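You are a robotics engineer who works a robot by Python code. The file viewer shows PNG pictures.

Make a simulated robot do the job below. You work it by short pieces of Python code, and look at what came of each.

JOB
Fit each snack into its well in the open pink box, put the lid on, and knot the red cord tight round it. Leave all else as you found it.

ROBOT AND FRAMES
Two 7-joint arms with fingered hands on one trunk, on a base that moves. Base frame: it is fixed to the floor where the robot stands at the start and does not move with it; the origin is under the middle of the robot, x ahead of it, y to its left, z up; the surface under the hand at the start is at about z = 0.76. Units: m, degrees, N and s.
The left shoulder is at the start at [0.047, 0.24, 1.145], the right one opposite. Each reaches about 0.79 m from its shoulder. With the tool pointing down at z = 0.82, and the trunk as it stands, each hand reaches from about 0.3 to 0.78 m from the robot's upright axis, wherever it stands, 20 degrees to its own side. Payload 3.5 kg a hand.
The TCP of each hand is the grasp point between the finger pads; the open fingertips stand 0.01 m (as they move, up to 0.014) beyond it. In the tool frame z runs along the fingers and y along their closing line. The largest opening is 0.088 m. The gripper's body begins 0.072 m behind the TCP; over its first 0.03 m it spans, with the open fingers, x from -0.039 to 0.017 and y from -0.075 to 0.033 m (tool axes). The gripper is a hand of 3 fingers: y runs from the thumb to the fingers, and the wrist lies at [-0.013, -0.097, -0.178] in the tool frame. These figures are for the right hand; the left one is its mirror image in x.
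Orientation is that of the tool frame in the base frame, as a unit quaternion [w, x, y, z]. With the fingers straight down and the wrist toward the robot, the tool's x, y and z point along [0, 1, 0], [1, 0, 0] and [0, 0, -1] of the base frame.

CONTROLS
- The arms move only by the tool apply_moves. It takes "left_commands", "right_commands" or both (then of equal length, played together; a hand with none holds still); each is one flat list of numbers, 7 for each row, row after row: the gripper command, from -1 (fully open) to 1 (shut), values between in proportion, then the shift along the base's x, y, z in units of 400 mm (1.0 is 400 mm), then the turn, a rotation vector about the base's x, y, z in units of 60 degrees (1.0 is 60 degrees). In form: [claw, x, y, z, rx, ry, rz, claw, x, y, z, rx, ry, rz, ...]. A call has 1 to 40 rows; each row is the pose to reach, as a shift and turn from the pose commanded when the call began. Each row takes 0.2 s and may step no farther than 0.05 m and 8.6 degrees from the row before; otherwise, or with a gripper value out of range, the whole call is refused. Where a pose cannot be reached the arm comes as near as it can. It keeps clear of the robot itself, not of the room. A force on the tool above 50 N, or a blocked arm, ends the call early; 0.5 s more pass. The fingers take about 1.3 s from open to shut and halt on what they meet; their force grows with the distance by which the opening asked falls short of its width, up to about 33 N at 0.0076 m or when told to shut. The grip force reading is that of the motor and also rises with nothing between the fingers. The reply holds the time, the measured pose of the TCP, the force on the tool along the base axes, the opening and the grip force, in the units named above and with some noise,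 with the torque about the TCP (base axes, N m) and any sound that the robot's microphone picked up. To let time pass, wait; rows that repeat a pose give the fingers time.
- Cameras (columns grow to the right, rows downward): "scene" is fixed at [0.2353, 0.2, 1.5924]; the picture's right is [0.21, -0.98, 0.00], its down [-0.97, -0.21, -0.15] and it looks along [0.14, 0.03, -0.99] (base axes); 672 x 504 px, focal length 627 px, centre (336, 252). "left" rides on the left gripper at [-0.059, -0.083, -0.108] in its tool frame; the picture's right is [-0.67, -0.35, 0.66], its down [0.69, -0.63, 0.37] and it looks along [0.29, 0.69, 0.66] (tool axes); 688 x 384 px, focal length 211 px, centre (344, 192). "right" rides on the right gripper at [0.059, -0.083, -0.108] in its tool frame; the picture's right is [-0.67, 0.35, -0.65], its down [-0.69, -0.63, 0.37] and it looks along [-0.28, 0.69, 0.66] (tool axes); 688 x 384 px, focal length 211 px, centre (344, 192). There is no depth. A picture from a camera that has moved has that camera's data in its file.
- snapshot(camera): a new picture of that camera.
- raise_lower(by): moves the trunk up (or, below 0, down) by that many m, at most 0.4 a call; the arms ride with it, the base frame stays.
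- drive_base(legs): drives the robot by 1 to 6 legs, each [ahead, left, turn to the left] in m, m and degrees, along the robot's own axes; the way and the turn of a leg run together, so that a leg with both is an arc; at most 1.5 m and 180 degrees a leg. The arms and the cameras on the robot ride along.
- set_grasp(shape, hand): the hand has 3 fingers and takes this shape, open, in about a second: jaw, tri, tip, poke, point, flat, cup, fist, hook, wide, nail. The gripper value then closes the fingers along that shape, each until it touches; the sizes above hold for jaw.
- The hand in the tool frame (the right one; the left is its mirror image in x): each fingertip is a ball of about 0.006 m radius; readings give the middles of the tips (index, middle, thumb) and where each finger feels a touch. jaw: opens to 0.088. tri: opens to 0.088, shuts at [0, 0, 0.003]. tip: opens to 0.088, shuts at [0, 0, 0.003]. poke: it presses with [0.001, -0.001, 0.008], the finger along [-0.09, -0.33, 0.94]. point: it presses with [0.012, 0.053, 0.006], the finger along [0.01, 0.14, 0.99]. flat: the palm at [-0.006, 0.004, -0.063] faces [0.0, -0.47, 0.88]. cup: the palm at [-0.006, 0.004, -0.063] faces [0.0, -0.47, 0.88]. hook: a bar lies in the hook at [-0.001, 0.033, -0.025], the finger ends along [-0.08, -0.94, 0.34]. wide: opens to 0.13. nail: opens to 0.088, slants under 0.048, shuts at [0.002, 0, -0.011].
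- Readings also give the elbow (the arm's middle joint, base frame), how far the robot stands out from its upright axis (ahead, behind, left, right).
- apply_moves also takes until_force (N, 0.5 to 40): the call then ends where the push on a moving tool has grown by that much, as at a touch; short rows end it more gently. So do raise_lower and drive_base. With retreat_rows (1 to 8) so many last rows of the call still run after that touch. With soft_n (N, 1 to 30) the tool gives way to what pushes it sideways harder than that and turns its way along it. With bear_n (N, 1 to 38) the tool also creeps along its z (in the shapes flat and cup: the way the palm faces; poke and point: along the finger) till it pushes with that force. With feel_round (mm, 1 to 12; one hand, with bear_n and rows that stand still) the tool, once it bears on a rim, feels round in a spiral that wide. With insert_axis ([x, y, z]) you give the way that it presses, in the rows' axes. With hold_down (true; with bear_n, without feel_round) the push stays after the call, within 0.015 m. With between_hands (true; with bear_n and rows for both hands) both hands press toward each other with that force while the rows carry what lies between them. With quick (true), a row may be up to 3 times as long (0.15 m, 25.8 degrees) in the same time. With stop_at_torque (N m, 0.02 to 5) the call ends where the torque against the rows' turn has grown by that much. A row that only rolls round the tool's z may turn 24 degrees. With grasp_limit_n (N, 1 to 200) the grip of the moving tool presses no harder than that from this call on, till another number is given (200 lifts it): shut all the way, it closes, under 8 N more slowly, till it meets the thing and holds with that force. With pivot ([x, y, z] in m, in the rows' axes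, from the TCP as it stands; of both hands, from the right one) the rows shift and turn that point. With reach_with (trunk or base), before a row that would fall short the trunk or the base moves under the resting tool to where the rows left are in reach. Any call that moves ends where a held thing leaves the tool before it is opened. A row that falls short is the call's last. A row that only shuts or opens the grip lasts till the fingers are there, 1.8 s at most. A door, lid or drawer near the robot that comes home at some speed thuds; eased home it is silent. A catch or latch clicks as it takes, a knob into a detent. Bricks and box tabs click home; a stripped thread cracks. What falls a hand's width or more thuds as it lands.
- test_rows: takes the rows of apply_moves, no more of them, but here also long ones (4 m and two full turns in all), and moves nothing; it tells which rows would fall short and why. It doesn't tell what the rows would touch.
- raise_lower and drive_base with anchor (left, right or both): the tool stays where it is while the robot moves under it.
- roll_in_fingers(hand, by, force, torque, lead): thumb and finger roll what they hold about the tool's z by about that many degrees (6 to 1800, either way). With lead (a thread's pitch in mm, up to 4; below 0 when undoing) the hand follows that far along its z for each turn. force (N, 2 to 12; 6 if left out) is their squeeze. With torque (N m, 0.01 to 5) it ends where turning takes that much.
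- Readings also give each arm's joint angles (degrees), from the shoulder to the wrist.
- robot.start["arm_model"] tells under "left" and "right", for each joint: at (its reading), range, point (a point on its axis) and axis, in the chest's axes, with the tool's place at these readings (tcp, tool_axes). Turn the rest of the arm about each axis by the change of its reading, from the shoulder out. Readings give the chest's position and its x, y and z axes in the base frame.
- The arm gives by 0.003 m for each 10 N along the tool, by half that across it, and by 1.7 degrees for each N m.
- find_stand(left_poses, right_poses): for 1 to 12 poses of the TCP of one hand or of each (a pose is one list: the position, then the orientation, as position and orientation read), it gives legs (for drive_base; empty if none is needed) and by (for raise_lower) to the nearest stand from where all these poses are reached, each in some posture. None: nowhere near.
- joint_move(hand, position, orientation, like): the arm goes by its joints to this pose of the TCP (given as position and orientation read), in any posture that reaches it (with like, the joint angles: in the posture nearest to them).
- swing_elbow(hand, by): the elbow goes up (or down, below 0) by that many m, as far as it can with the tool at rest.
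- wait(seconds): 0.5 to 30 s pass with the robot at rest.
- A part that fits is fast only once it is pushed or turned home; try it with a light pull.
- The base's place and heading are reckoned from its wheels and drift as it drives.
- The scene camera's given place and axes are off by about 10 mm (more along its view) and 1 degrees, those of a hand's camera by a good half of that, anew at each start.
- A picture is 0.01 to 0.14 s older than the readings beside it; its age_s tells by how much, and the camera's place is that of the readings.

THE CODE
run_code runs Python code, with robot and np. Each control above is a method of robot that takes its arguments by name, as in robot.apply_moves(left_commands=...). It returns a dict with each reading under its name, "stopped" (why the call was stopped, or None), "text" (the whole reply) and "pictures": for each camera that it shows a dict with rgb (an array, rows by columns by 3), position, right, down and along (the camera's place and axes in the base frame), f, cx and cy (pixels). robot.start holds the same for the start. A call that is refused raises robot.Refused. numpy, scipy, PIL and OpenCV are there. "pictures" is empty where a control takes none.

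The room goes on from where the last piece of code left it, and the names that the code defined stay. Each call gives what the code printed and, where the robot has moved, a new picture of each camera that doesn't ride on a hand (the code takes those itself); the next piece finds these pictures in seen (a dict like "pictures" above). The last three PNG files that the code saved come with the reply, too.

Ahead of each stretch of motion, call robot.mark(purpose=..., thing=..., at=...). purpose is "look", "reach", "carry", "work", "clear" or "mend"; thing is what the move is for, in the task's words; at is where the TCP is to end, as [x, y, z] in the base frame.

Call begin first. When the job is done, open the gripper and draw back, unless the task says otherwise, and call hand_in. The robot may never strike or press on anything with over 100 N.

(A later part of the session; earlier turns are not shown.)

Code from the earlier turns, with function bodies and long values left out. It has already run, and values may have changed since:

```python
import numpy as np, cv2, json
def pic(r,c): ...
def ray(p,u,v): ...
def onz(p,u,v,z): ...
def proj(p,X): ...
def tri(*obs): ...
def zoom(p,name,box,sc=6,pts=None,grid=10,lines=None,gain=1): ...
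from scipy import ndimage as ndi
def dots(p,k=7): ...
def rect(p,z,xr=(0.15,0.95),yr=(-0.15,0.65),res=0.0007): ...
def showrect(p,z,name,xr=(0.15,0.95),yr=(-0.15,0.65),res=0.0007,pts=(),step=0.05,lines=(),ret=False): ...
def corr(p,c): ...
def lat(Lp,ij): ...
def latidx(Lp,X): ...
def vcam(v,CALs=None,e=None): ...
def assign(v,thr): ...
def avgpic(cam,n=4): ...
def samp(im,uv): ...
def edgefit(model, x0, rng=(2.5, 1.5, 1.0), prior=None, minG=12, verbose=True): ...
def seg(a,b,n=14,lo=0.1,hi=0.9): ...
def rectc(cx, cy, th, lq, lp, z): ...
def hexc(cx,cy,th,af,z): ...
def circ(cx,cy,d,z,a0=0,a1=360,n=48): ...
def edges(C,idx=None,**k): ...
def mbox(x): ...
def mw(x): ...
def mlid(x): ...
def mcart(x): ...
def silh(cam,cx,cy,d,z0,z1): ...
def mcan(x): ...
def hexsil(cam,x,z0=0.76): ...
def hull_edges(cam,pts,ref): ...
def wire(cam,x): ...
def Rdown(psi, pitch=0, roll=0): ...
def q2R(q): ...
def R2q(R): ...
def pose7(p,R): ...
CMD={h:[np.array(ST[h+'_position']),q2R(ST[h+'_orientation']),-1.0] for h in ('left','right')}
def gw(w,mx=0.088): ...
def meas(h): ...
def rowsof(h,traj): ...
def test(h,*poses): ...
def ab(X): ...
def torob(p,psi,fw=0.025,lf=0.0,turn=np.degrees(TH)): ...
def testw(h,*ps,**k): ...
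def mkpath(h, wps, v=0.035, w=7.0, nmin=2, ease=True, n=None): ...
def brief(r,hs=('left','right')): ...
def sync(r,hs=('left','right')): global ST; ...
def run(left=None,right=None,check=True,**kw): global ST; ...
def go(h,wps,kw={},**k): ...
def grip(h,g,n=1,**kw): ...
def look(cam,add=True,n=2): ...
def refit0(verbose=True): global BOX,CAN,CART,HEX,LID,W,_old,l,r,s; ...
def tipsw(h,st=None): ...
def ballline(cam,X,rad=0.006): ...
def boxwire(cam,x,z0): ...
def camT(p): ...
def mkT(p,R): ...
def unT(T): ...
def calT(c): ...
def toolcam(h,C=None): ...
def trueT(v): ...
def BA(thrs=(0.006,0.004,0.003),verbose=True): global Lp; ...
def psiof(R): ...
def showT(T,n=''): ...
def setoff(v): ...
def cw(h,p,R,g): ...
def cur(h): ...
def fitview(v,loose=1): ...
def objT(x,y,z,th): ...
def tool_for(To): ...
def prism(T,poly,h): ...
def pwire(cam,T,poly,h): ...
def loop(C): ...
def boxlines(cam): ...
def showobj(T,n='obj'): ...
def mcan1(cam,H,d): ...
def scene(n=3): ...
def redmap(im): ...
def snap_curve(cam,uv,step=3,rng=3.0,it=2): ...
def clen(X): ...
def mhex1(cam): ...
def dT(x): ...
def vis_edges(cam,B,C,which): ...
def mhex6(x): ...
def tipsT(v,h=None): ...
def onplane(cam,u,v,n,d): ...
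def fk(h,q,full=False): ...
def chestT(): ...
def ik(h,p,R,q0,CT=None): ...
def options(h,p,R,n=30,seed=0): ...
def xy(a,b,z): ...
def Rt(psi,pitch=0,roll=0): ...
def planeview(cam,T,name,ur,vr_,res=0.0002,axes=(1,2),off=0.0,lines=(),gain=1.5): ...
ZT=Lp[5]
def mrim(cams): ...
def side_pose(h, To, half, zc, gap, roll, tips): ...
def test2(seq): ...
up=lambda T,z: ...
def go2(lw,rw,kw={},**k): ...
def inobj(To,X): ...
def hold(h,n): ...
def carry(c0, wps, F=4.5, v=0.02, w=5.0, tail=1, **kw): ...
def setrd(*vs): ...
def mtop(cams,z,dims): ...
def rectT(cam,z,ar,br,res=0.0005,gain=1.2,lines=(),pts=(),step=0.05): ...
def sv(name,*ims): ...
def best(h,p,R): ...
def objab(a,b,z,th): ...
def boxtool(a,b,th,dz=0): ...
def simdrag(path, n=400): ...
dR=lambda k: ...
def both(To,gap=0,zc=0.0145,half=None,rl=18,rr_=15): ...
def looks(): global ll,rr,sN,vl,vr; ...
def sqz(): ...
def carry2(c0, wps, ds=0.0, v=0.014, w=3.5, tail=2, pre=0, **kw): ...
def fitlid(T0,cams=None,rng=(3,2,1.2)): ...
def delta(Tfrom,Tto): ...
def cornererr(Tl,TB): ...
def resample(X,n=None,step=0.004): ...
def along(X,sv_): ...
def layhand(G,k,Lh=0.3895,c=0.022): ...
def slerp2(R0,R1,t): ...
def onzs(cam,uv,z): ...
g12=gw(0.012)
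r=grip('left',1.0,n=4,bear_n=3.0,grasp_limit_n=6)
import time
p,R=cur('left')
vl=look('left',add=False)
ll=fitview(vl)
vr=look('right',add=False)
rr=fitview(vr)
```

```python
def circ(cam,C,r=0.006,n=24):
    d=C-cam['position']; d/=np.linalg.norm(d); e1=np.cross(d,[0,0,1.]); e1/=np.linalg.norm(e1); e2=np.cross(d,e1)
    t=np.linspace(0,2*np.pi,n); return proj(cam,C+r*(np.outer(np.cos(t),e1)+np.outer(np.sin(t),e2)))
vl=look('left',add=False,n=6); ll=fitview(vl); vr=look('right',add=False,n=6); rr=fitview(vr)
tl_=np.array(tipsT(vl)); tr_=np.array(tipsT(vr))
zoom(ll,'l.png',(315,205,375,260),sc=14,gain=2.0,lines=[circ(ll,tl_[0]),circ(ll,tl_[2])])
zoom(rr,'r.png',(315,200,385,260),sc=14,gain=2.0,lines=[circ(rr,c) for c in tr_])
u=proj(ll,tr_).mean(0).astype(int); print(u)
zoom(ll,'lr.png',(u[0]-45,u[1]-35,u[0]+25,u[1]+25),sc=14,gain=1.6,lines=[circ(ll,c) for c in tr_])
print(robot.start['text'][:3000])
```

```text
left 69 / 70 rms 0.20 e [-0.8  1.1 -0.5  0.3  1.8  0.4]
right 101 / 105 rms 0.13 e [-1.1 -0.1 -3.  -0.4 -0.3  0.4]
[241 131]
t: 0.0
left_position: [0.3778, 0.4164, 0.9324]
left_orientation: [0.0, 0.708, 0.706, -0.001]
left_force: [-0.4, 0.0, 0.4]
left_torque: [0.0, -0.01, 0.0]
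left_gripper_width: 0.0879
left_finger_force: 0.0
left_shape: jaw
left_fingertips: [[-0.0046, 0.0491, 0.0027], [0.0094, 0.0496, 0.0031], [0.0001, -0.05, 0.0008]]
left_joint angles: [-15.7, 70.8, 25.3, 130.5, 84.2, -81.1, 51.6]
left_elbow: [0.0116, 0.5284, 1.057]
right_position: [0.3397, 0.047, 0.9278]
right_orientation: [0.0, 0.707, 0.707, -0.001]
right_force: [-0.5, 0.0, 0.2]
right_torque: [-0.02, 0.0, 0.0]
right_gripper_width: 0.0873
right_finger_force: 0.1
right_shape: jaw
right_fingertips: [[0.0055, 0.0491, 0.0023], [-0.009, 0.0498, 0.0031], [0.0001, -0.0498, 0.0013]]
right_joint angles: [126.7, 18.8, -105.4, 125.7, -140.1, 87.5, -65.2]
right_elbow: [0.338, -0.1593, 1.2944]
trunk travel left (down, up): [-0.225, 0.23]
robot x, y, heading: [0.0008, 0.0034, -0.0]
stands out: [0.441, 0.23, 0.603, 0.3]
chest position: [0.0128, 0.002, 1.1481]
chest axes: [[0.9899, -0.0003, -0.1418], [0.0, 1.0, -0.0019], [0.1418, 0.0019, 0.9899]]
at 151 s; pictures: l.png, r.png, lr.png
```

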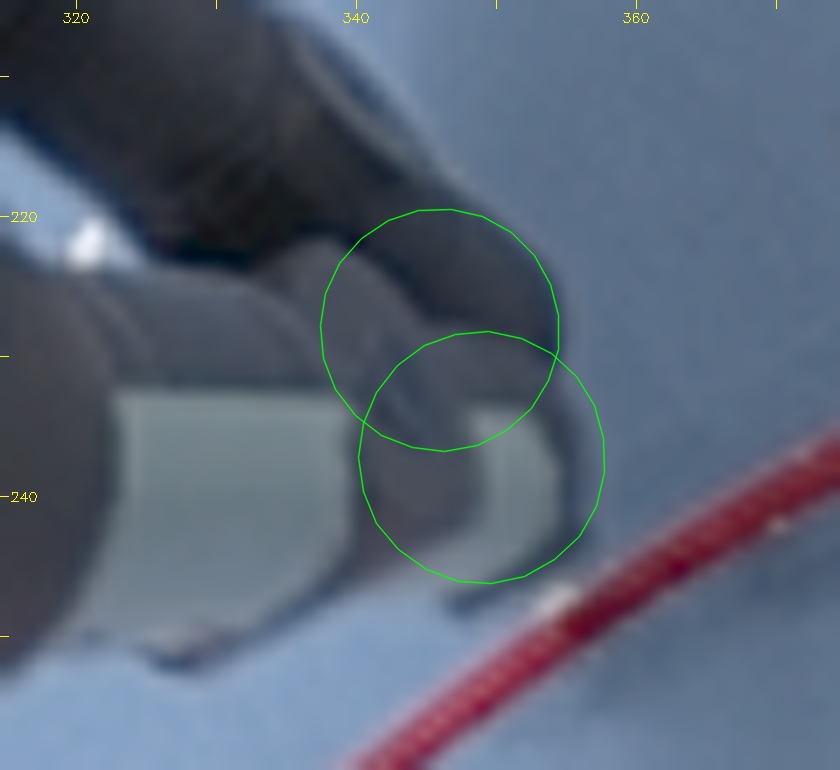

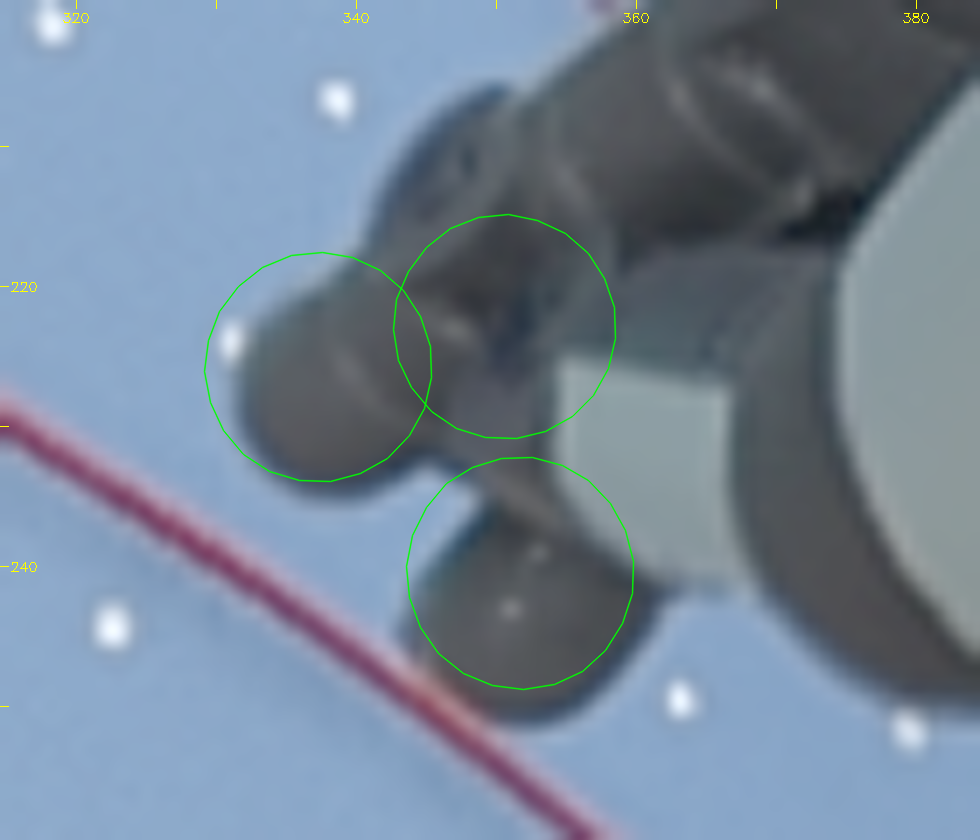

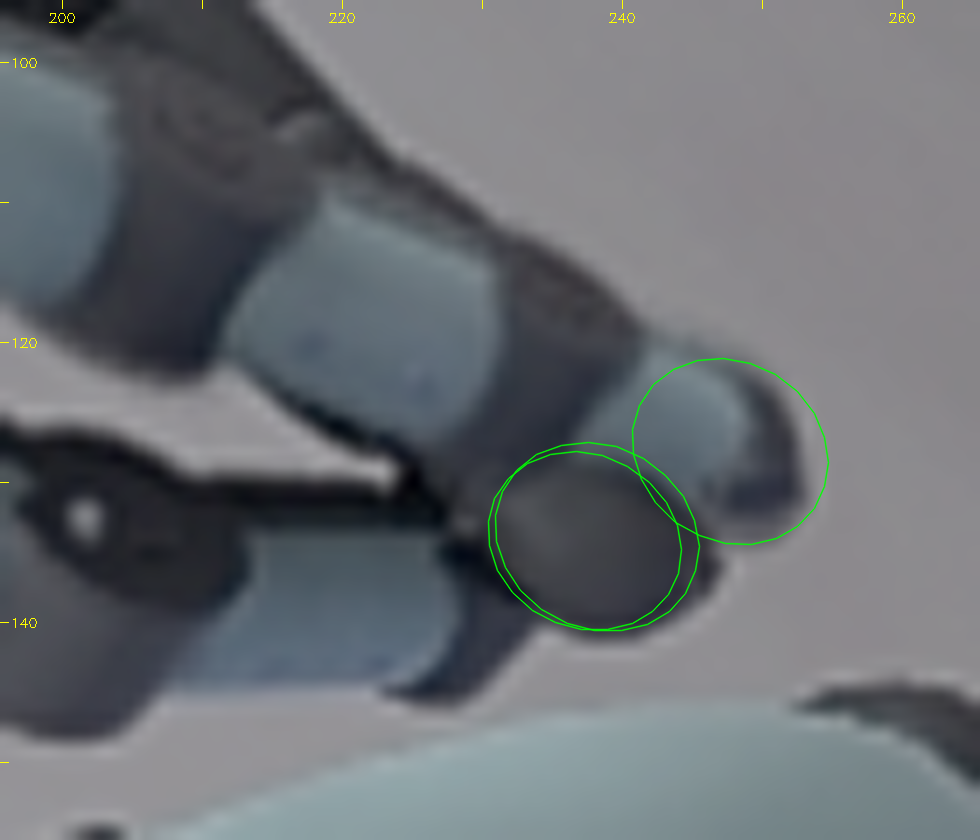

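```python
uA=snap_curve(ll,[(400,223),(375,238),(350,252),(325,272),(292,292)]); XA=onzs(ll,uA,ZT+0.002); print(ab(XA)[::4])
pA,hA=along(XA,0.028); print(ab(pA),hA)
# cord width estimate
red=redmap(ll['rgb']); i=10; t=uA[i+1]-uA[i-1]; t/=np.linalg.norm(t); n_=np.array([-t[1],t[0]]); ss=np.arange(-6,6.01,0.5); pr=ndi.map_coordinates(red,[uA[i,1]+n_[1]*ss,uA[i,0]+n_[0]*ss],order=1); print(pr.round(2))
g_=ndi.map_coordinates(np.asarray(ll['rgb'],float)[...,2],[uA[i,1]+n_[1]*ss,uA[i,0]+n_[0]*ss],order=1); print(g_.round(0)); print(np.linalg.norm(XA[i]-ll['position'])/ll['f'])
```

```text
[[ 0.3127 -0.123 ]
 [ 0.3219 -0.1233]
 [ 0.3317 -0.1239]
 [ 0.3419 -0.1244]
 [ 0.3526 -0.1244]
 [ 0.3637 -0.1238]
 [ 0.375  -0.1226]
 [ 0.3868 -0.1214]
 [ 0.3995 -0.1205]
 [ 0.4134 -0.1207]
 [ 0.4287 -0.1217]]
[ 0.3407 -0.1243] -1.8276331262688075
[-0.15 -0.15 -0.13 -0.12 -0.11 -0.09 -0.05  0.03  0.14  0.32  0.5   0.54  0.54  0.51  0.44  0.33  0.19  0.08 -0.01 -0.08 -0.12 -0.14 -0.15 -0.15 -0.16]
[52. 51. 53. 55. 53. 50. 48. 44. 37. 24. 12. 12. 14. 17. 22. 34. 47. 56. 59. 61. 63. 64. 65. 66. 66.]
0.0007843716318383822
at 151 s; pictures: none, as the robot has not moved
```

```python
setoff(vl)
g9=gw(0.010)
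robot.mark(purpose='mend',thing='red cord',at=list(xy(0.342,-0.1243,ZT+0.008)))
go('left',[cw('left',xy(0.342,-0.1243,ZT+0.02),Rt(-88),g9),cw('left',xy(0.342,-0.1243,ZT+0.013),Rt(-88),g9)],n=5)
go('left',[cw('left',xy(0.342,-0.1243,ZT+0.002),Rt(-88),g9)],v=0.002,ease=False,kw=dict(until_force=7))
vl=look('left',add=False); ll=fitview(vl); print(ab(tipsT(vl)),np.array(tipsT(vl))[:,2]-ZT, unT(trueT(vl))[0][2]-ZT)
tl_=np.array(tipsT(vl)); zoom(ll,'l.png',(310,195,390,275),sc=11,gain=2.0,lines=[circ(ll,tl_[0]),circ(ll,tl_[2])])
```

```text
off left [ 0.4754 -0.2951 -0.203 ] [-0.0818 -0.0176 -0.3006]
t 153.1 stopped: None
left [0.3617 0.0298 0.7739] psi -63.1 z [-0.002  0.001 -1.   ] F [-0.4, -0.8, -0.1] T [0.03, 0.02, -0.02] w 0.0094 gf 0.0
   tips [[0.0004, 0.0098, 0.0023], [0.0067, -0.0033, -0.0396], [0.0, -0.0113, 0.0022]] q [39.8, 9.1, -59.7, 95.6, 64.6, -76.9, 5.7] elbow [0.1268, 0.3239, 0.9229]
  > left joints allow a turn about the tool's z of: [100.0, -50.0]
t 154.9 stopped: stopped in row 5 (left hand): the force on the tool changed by as much as was asked; the commanded pose now lies on the row's line, as far along as the tool got
left [0.3621 0.0291 0.7696] psi -63.1 z [-0.002  0.001 -1.   ] F [0.3, 1.7, 2.9] T [-0.02, 0.0, 0.05] w 0.0091 gf 0.1
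   tips [[-0.001, 0.0104, 0.0033], [0.0067, -0.0033, -0.0396], [0.0006, -0.0116, 0.0022]] q [39.7, 9.1, -59.8, 95.2, 64.4, -76.4, 5.3] elbow [0.1267, 0.325, 0.9239]
  > left_touch: [[-0.0031, 0.0121, 0.0106], -, -]
  > left joints allow a turn about the tool's z of: [100.0, -50.0]
  > stopped in row 5 (left hand): the force on the tool changed by as much as was asked; the commanded pose now lies on the row's line, as far along as the tool got
left 55 / 55 rms 0.16 e [-1.2  0.1 -0.2  1.6  1.5  1. ]
[[ 0.3409 -0.1339]
 [ 0.3482 -0.12  ]
 [ 0.3417 -0.1119]] [0.0071 0.05   0.0082] 0.010412794212386833
at 156 s; pictures: scene, l.png
```

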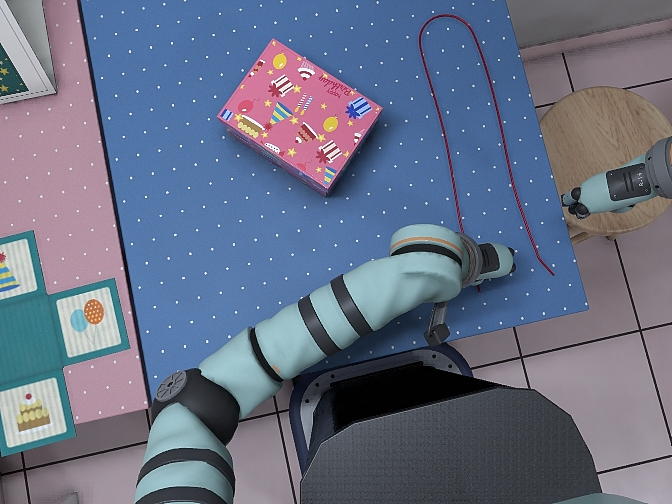

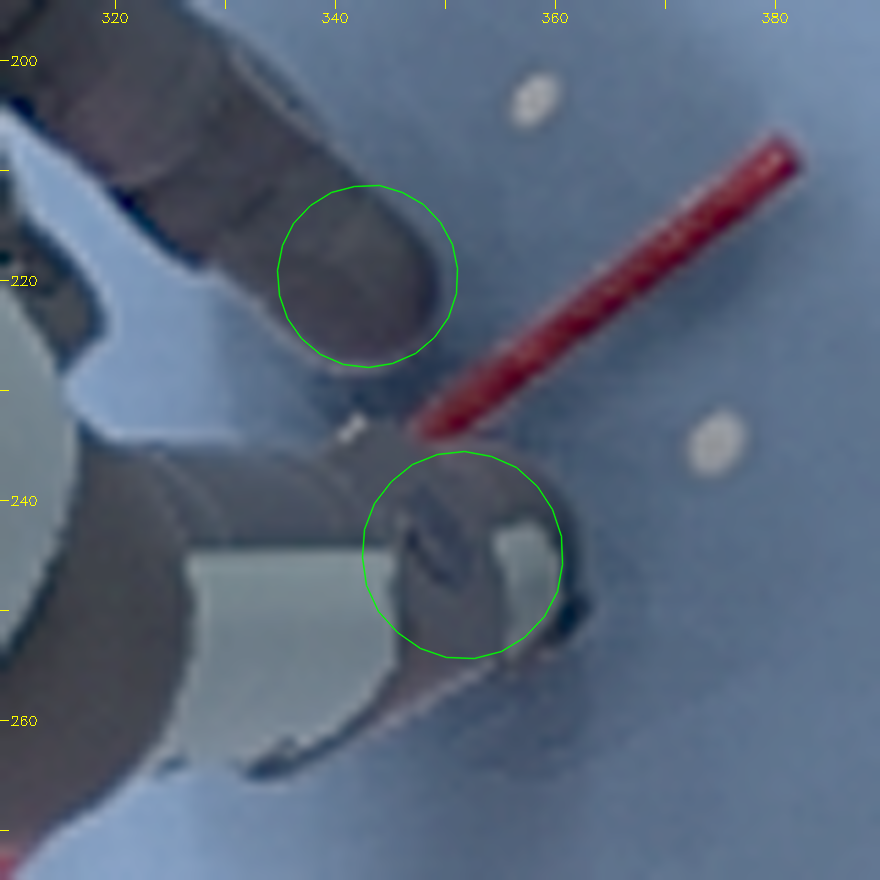

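```python
setoff(vl)
robot.mark(purpose='mend',thing='red cord',at=list(xy(0.342,-0.1243,ZT+0.008)))
p,R=cur('left')
go('left',[cw('left',p+[0,0,-0.0025],R,g9)],n=2)
r=grip('left',1.0,n=3,grasp_limit_n=14)
time.sleep(0.5)
vl=look('left',add=False); ll=fitview(vl); print(ab(tipsT(vl)),np.array(tipsT(vl))[:,2]-ZT, unT(trueT(vl))[0][2]-ZT)
tl_=np.array(tipsT(vl)); zoom(ll,'l.png',(310,195,390,275),sc=11,gain=2.0,lines=[circ(ll,tl_[0]),circ(ll,tl_[2])])
go('left',[cw('left',p+[0,0,0.012],R,1.0)],v=0.004)
time.sleep(0.3)
vl=look('left',add=False); ll=fitview(vl); print(ab(tipsT(vl)),np.array(tipsT(vl))[:,2]-ZT)
tl_=np.array(tipsT(vl)); zoom(ll,'l2.png',(310,195,390,275),sc=11,gain=2.0,lines=[circ(ll,tl_[0]),circ(ll,tl_[2])])
```

```text
off left [-0.1766  0.9683  1.4697] [-0.0321  0.0153 -0.2804]
t 157.0 stopped: None
left [0.3612 0.0299 0.7701] psi -63.1 z [-0.003  0.003 -1.   ] F [-1.0, 1.9, 4.7] T [0.03, 0.05, -0.01] w 0.0105 gf 0.0
   tips [[-0.0012, 0.0056, 0.0014], [0.0067, -0.0033, -0.0421], [0.0001, -0.0075, 0.0008]] q [39.7, 9.0, -59.9, 94.9, 64.3, -76.3, 5.2] elbow [0.1264, 0.3237, 0.9198]
  > left_touch: [-, -, [-0.0034, -0.0091, 0.0091]]
  > left joints allow a turn about the tool's z of: [100.0, -50.0]
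t 158.3 stopped: None
left [0.3619 0.0289 0.7677] psi -63.1 z [-0.003  0.003 -1.   ] F [-0.5, -0.6, 1.8] T [0.06, 0.02, -0.02] w 0.0002 gf 14.1
   tips [[-0.0028, -0.0014, 0.0015], [0.0075, -0.002, -0.0428], [0.0043, 0.0007, -0.0003]] q [39.6, 8.9, -60.0, 94.7, 64.2, -76.1, 5.1] elbow [0.1264, 0.3237, 0.9198]
  > left_mean force: [-0.73, 0.34, 5.93]
  > right_mean force: [-0.15, 0.07, 0.08]
  > left joints allow a turn about the tool's z of: [100.0, -50.0]
left 54 / 54 rms 0.17 e [ 1.3  2.3 -1.1  0.2  0.1  1.5]
[[ 0.3386 -0.1228]
 [ 0.349  -0.1219]
 [ 0.3458 -0.1246]] [0.0066 0.0509 0.0084] 0.008132938271423917
t 162.2 stopped: None
left [0.3618 0.0298 0.7814] psi -63.1 z [-0.002  0.001 -1.   ] F [0.5, 0.9, 0.2] T [0.02, 0.02, -0.01] w 0.0002 gf 13.8
   tips [[-0.0034, -0.0048, 0.0004], [0.0075, -0.0019, -0.0493], [0.004, 0.0031, -0.0013]] q [40.5, 9.5, -59.5, 97.0, 65.3, -78.2, 7.3] elbow [0.1269, 0.3294, 0.9247]
  > left joints allow a turn about the tool's z of: [100.0, -60.0]
left 58 / 60 rms 0.19 e [-0.4  1.3 -1.1  1.9 -0.6 -0.1]
[[ 0.3378 -0.1185]
 [ 0.3488 -0.1212]
 [ 0.3454 -0.1262]] [0.0212 0.0709 0.0229]
at 163 s; pictures: scene, l.png, l2.png
```

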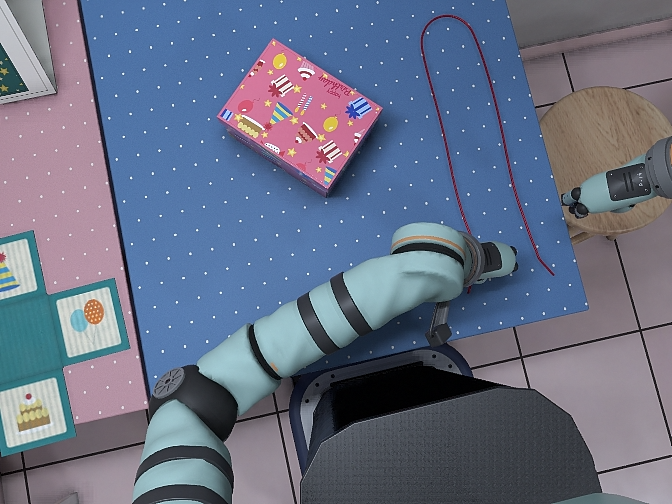

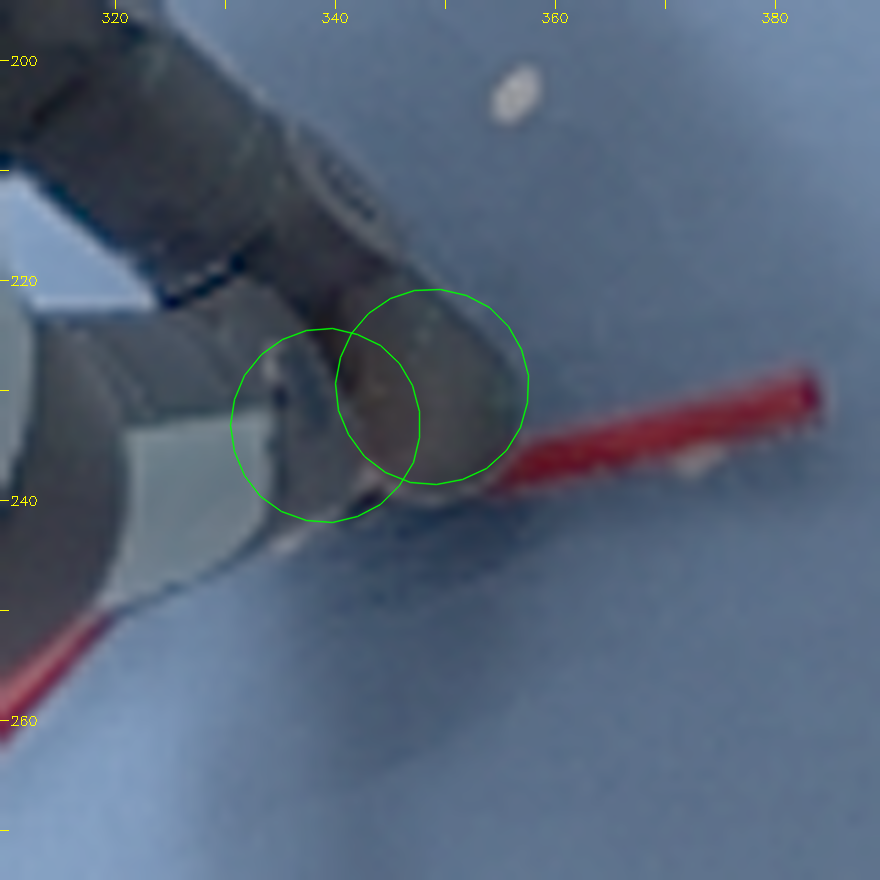

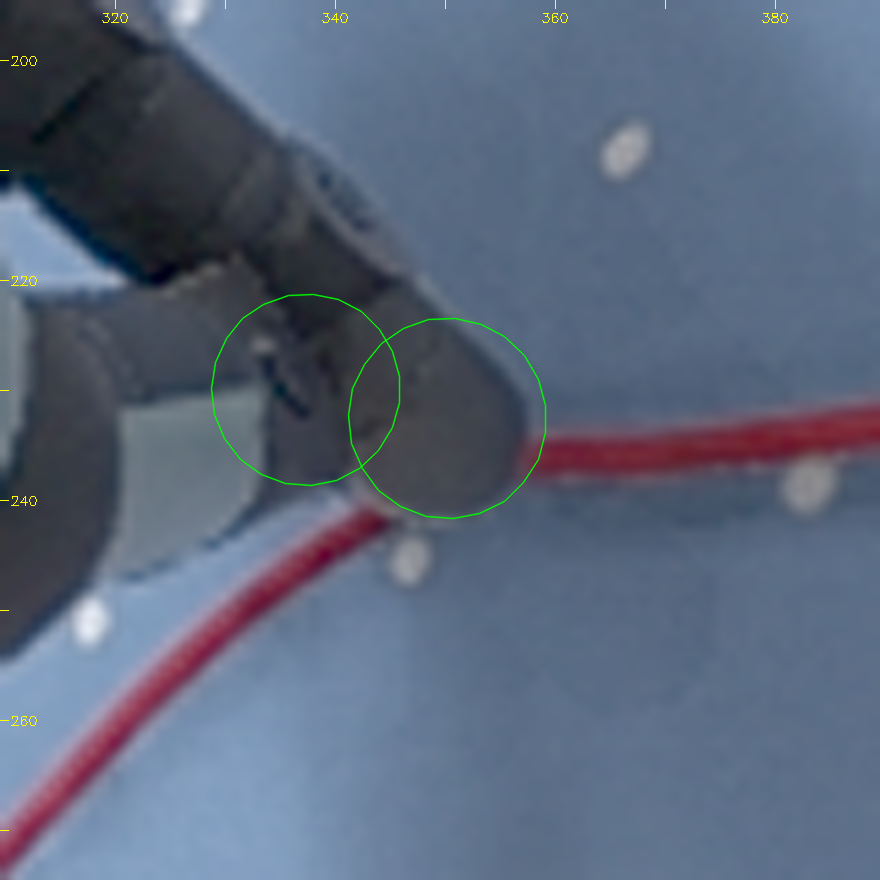

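```python
vr=look('right',add=False); rr=fitview(vr);zoom(rr,'r.png',(260,100,400,210),sc=7,gain=1.4)
zoom(ll,'l.png',(250,140,470,330),sc=5,gain=1.6)
```

```text
right 104 / 108 rms 0.13 e [-1.1 -0.1 -3.  -0.5 -0.2  0.4]
at 166 s; pictures: r.png, l.png
```

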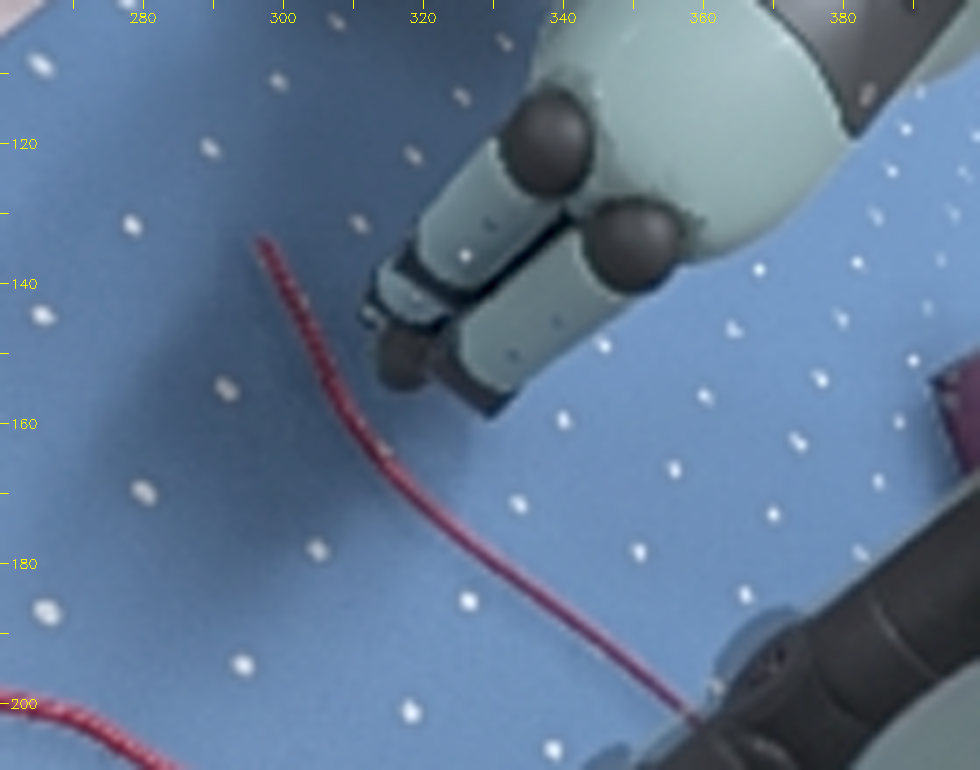

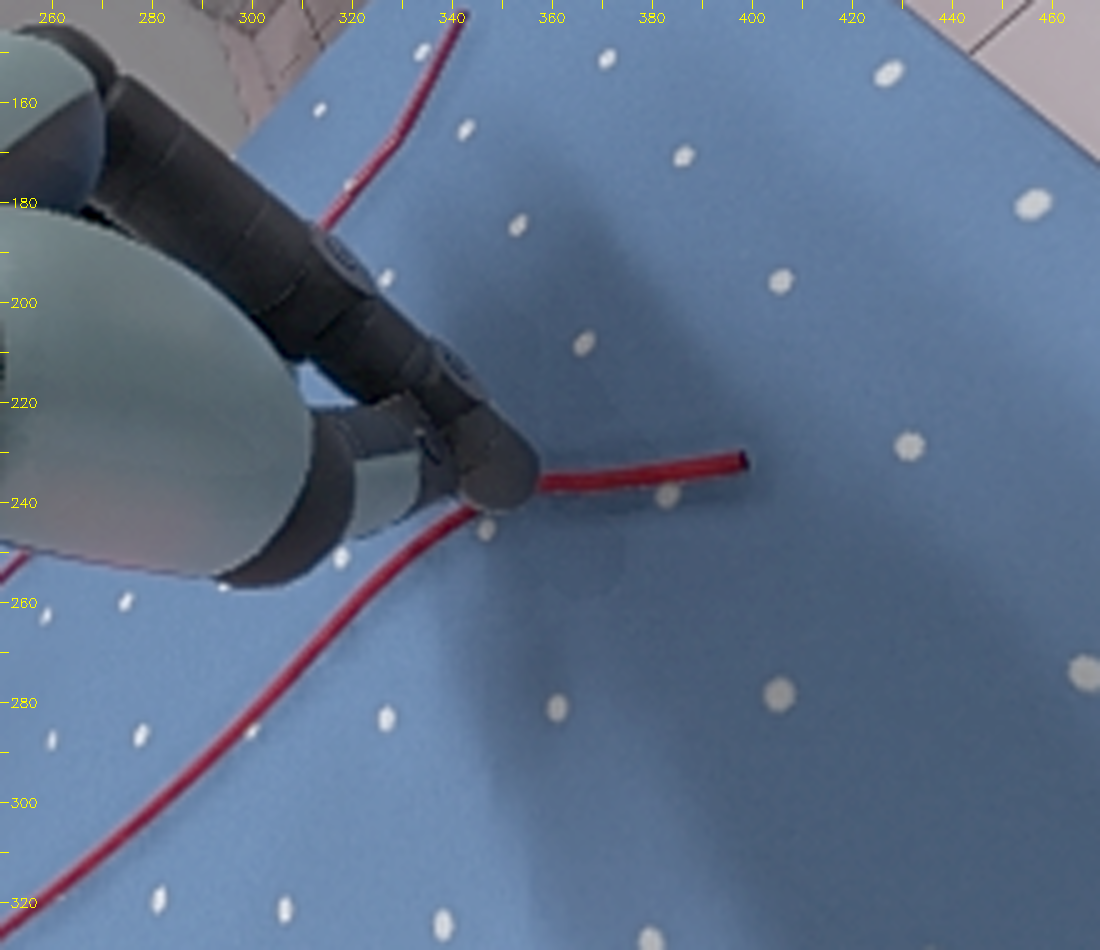

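```python
uA=snap_curve(rr,[(297,133),(303,147),(310,161),(322,174),(340,188),(356,200)]); XA=onzs(rr,uA,ZT+0.0015); print(ab(XA)[::3])
pA,hA=along(XA,0.045); print(ab(pA),hA)
setoff(vl)
robot.mark(purpose='mend',thing='red cord',at=list(pA+[0,0,0.004]))
r=robot.set_grasp(shape='nail',hand='left'); ST=r; brief(r,('left',))
CMD['left'][2]=-1.0
g14=gw(0.014)
go('left',[cw('left',xy(*ab(pA),ZT+0.02),Rt(hA-90),g14)],n=7)
time.sleep(0.3)
vl=look('left',add=False); ll=fitview(vl); print(ab(tipsT(vl)),np.array(tipsT(vl))[:,2]-ZT)
tl_=np.array(tipsT(vl)); zoom(ll,'l.png',(290,185,390,275),sc=10,gain=2.0,lines=[circ(ll,tl_[0]),circ(ll,tl_[2])])
```

```text
[[ 0.3141 -0.1072]
 [ 0.3249 -0.1133]
 [ 0.3356 -0.1196]
 [ 0.3459 -0.1266]
 [ 0.3573 -0.1302]
 [ 0.3694 -0.1315]
 [ 0.3821 -0.1311]
 [ 0.3954 -0.1295]
 [ 0.4092 -0.1277]
 [ 0.4235 -0.1264]
 [ 0.4382 -0.1256]]
[ 0.3532 -0.1292] -15.882903520078356
off left [-0.4769  1.1321  0.6505] [ 0.0158  0.0295 -0.2735]
t 166.8 stopped: None
left [0.3618 0.0298 0.7813] psi -63.1 z [-0.002  0.001 -1.   ] F [-1.1, 0.6, -0.4] T [-0.03, 0.01, -0.02] w 0.0785 gf 0.0
   tips [[-0.0003, 0.044, 0.0035], [0.0064, -0.0019, -0.0396], [0.0, -0.0416, 0.0033]] q [40.5, 9.5, -59.5, 97.0, 65.3, -78.2, 7.3] elbow [0.1269, 0.3294, 0.9247]
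t 169.1 stopped: None
left [0.3754 0.0287 0.7797] psi -80.9 z [ 0.  0. -1.] F [1.4, 0.4, 0.2] T [-0.04, -0.01, 0.0] w 0.0198 gf 0.1
   tips [[-0.0025, 0.0147, -0.0101], [0.0067, -0.0028, -0.0392], [-0.0004, -0.0155, -0.0105]] q [47.5, 7.8, -59.6, 86.6, 82.6, -78.5, -14.9] elbow [0.1569, 0.3214, 0.9501]
  > left joints allow a turn about the tool's z of: [80.0, -70.0]
left 41 / 43 rms 0.16 e [ 0.8  0.3 -0.   0.5 -1.2  0.8]
[[ 0.3469 -0.1433]
 [ 0.3605 -0.129 ]
 [ 0.3571 -0.1148]] [0.0306 0.0597 0.031 ]
at 170 s; pictures: scene, l.png
```

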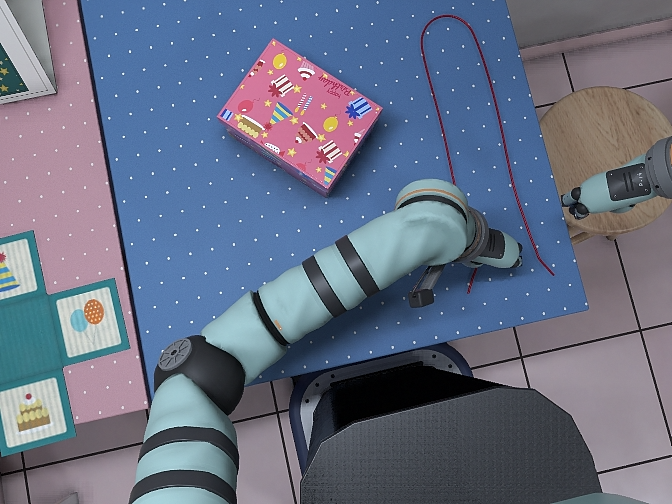

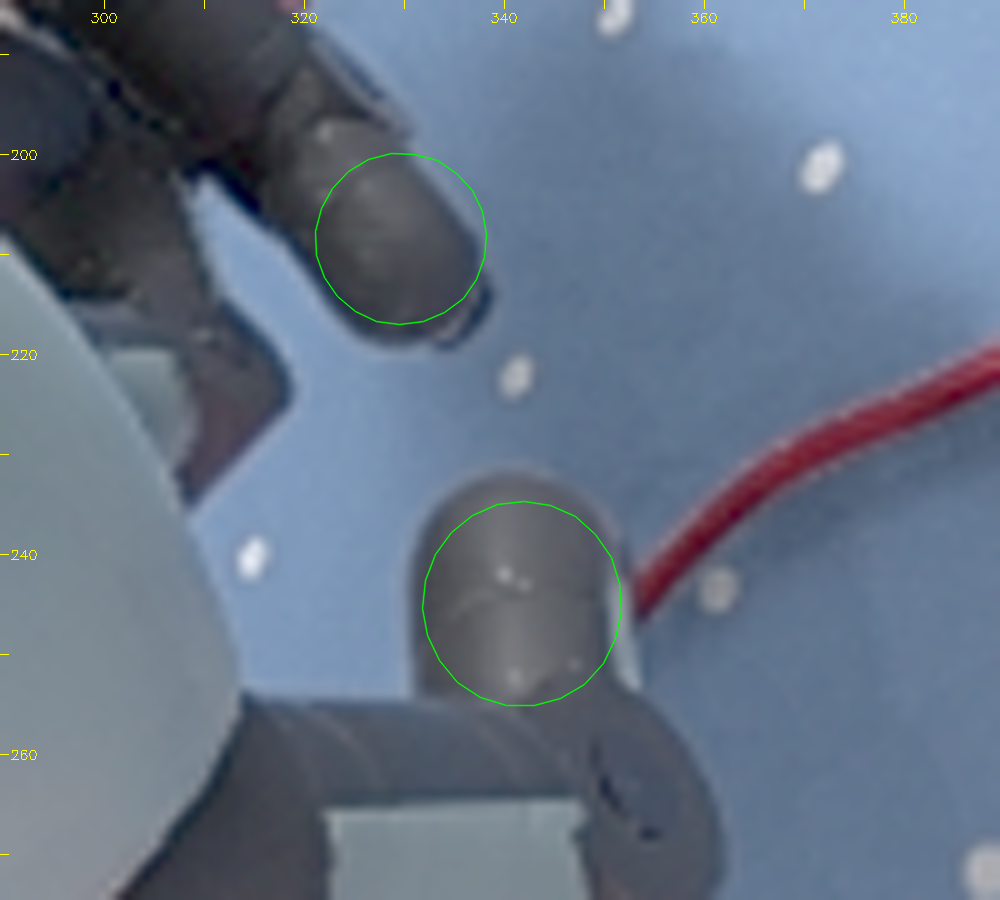

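```python
setoff(vl)
robot.mark(purpose='mend',thing='red cord',at=list(pA+[0,0,-0.004]))
RA=Rt(hA-90)
go('left',[cw('left',xy(*ab(pA),ZT+0.003),RA,g14)],v=0.008)
go('left',[cw('left',xy(*ab(pA),ZT-0.008),RA,g14)],v=0.002,ease=False,kw=dict(until_force=3))
vl=look('left',add=False); ll=fitview(vl); print(ab(tipsT(vl)),np.array(tipsT(vl))[:,2]-ZT, unT(trueT(vl))[0][2]-ZT)
tl_=np.array(tipsT(vl)); zoom(ll,'l0.png',(290,185,390,275),sc=10,gain=2.0,lines=[circ(ll,tl_[0]),circ(ll,tl_[2])])
r=grip('left',1.0,n=3,bear_n=3.0,grasp_limit_n=5)
time.sleep(0.5)
vl=look('left',add=False); ll=fitview(vl); print(ab(tipsT(vl)),np.array(tipsT(vl))[:,2]-ZT, unT(trueT(vl))[0][2]-ZT)
tl_=np.array(tipsT(vl)); zoom(ll,'l.png',(290,185,390,275),sc=10,gain=2.0,lines=[circ(ll,tl_[0]),circ(ll,tl_[2])])
p,R=CMD['left'][:2]
go('left',[(p+[0,0,0.016],R,1.0)],v=0.006)
time.sleep(0.3)
vl=look('left',add=False); ll=fitview(vl); print(ab(tipsT(vl)),np.array(tipsT(vl))[:,2]-ZT)
tl_=np.array(tipsT(vl)); zoom(ll,'l2.png',(290,185,390,275),sc=10,gain=2.0,lines=[circ(ll,tl_[0]),circ(ll,tl_[2])])
```

```text
off left [-0.1446  0.6019  1.141 ] [ 0.0633  0.0917 -0.1248]
t 172.1 stopped: None
left [0.3748 0.0289 0.7625] psi -81.4 z [-0.004 -0.002 -1.   ] F [0.0, -0.3, 0.9] T [-0.01, 0.02, -0.01] w 0.0145 gf 0.0
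   tips [[-0.0016, 0.0134, -0.0098], [0.0067, -0.0028, -0.0392], [-0.0018, -0.0133, -0.0112]] q [46.4, 7.1, -60.0, 83.6, 82.0, -76.6, -18.6] elbow [0.1587, 0.3202, 0.9392]
  > left joints allow a turn about the tool's z of: [70.0, -70.0]
t 174.3 stopped: stopped in row 6 (left hand): the force on the tool changed by as much as was asked; the commanded pose now lies on the row's line, as far along as the tool got
left [0.375  0.0313 0.7551] psi -81.4 z [-0.004 -0.002 -1.   ] F [0.3, -0.4, 0.5] T [0.0, -0.01, 0.02] w 0.0146 gf 0.1
   tips [[-0.0016, 0.0134, -0.0098], [0.0067, -0.0028, -0.0392], [-0.0018, -0.0133, -0.0112]] q [45.9, 7.0, -60.2, 82.8, 81.6, -75.8, -19.7] elbow [0.1531, 0.3196, 0.9419]
  > left_touch: [[-0.0052, 0.0099, -0.0036], -, -]
  > left joints allow a turn about the tool's z of: [70.0, -70.0]
  > stopped in row 6 (left hand): the force on the tool changed by as much as was asked; the commanded pose now lies on the row's line, as far along as the tool got
left 36 / 36 rms 0.21 e [ 0.6 -0.2 -0.4  0.9  0.7  1.5]
[[ 0.3478 -0.141 ]
 [ 0.3604 -0.1278]
 [ 0.3551 -0.1153]] [0.006  0.0354 0.0074] -0.003829117077483124
t 177.3 stopped: None
left [0.3751 0.0311 0.755 ] psi -81.4 z [-0.004 -0.002 -1.   ] F [1.3, -1.2, 3.1] T [-0.02, 0.02, 0.04] w 0.0 gf 4.6
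   tips [[-0.0033, 0.0035, -0.0103], [0.0064, -0.0027, -0.0428], [-0.0016, -0.0068, -0.0118]] q [45.9, 6.9, -60.2, 82.6, 81.6, -75.7, -19.8] elbow [0.1531, 0.3196, 0.9419]
  > left_mean force: [0.29, -0.5, 3.3]
  > left_touch: [[-0.0054, 0.0008, -0.0039], -, -]
  > right_mean force: [-0.02, 0.16, -0.17]
  > left joints allow a turn about the tool's z of: [70.0, -70.0]
left 37 / 38 rms 0.15 e [ 0.6 -0.2 -0.4  0.9  0.9  1.4]
[[ 0.349  -0.1312]
 [ 0.3601 -0.128 ]
 [ 0.3535 -0.1218]] [0.0063 0.0388 0.0078] -0.003968762805923287
t 181.1 stopped: None
left [0.3742 0.0301 0.7694] psi -81.4 z [-0.002 -0.    -1.   ] F [-0.2, 0.6, 0.5] T [0.01, 0.04, -0.02] w 0.0 gf 4.9
   tips [[-0.0033, 0.0035, -0.0103], [0.0076, -0.0013, -0.0486], [-0.0016, -0.0068, -0.0118]] q [47.0, 7.7, -60.0, 85.0, 82.5, -77.3, -17.1] elbow [0.1564, 0.323, 0.945]
  > left joints allow a turn about the tool's z of: [70.0, -70.0]
left 41 / 42 rms 0.16 e [ 0.7  0.7 -0.4  1.7  0.4  2. ]
[[ 0.3494 -0.1308]
 [ 0.3613 -0.1293]
 [ 0.3539 -0.1214]] [0.0206 0.0589 0.0221]
at 182 s; pictures: scene, l0.png, l.png, l2.png
```

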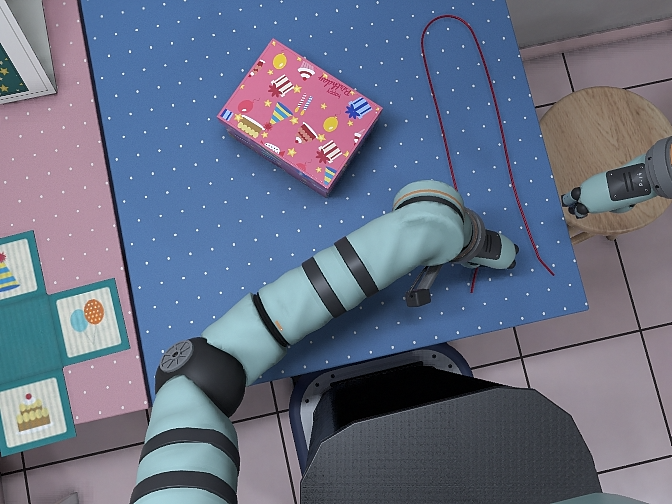

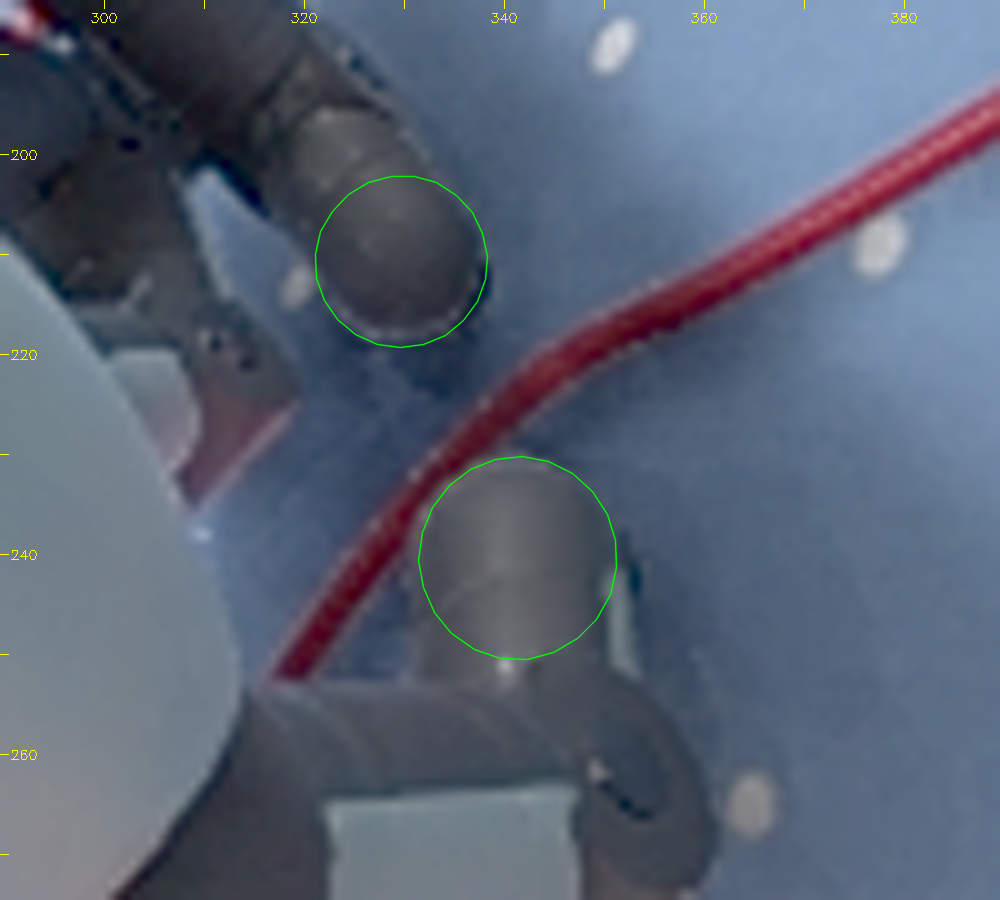

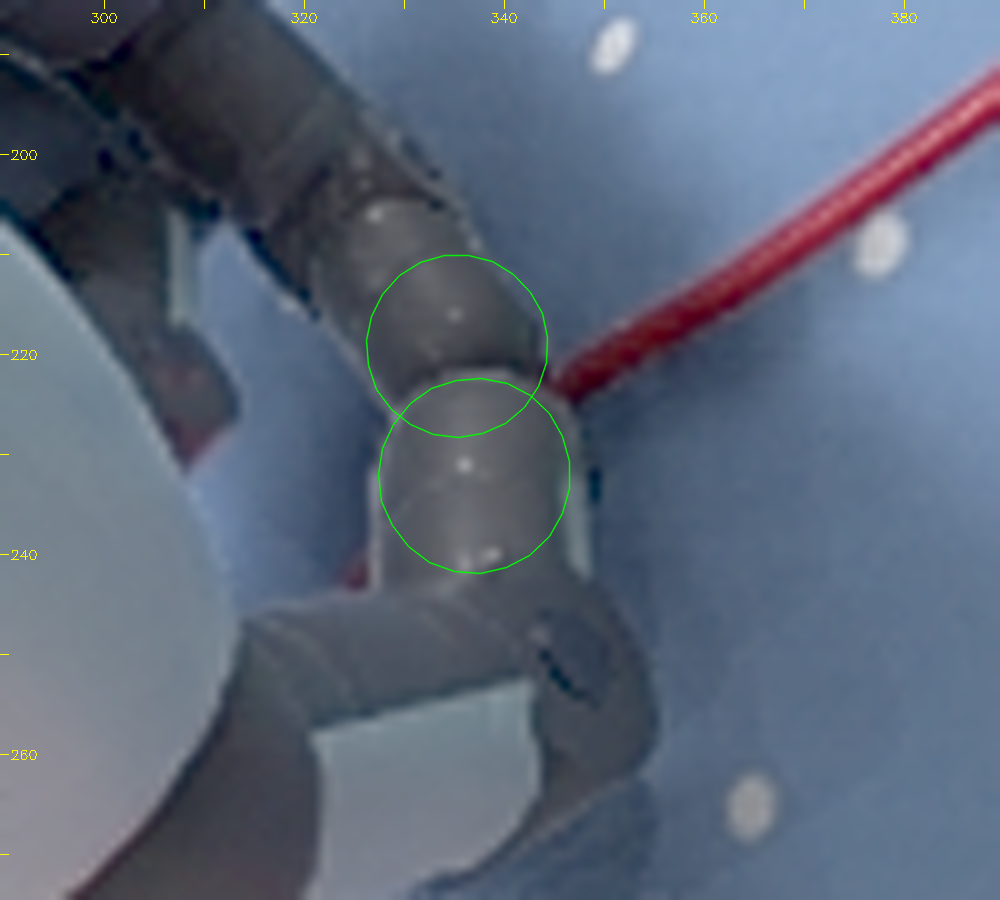

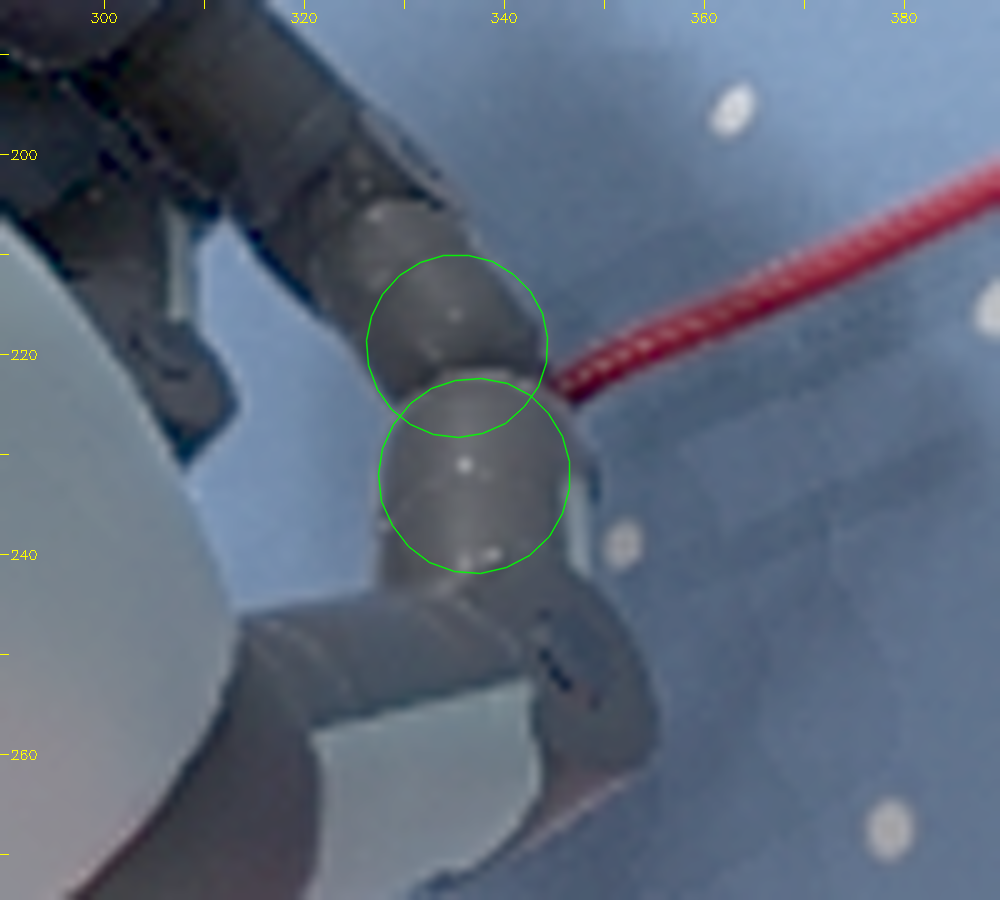

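```python
vr=look('right',add=False); rr=fitview(vr);zoom(rr,'r.png',(225,100,400,250),sc=6,gain=1.4)
zoom(ll,'l.png',(250,120,470,330),sc=5,gain=1.6)
uB=snap_curve(rr,[(242,196),(258,198),(272,203),(290,214),(312,228),(330,240)]); XB=onzs(rr,uB,ZT+0.0015); print(ab(XB)[::3])
```

```text
right 105 / 109 rms 0.13 e [-1.1 -0.1 -2.9 -0.4 -0.1  0.5]
[[ 0.315  -0.2268]
 [ 0.3223 -0.2228]
 [ 0.3301 -0.2186]
 [ 0.3383 -0.2144]
 [ 0.3475 -0.2125]
 [ 0.3572 -0.2115]
 [ 0.3672 -0.2102]
 [ 0.3776 -0.2092]
 [ 0.3884 -0.2083]
 [ 0.3996 -0.2074]
 [ 0.4112 -0.2064]
 [ 0.4231 -0.2055]]
at 184 s; pictures: r.png, l.png
```

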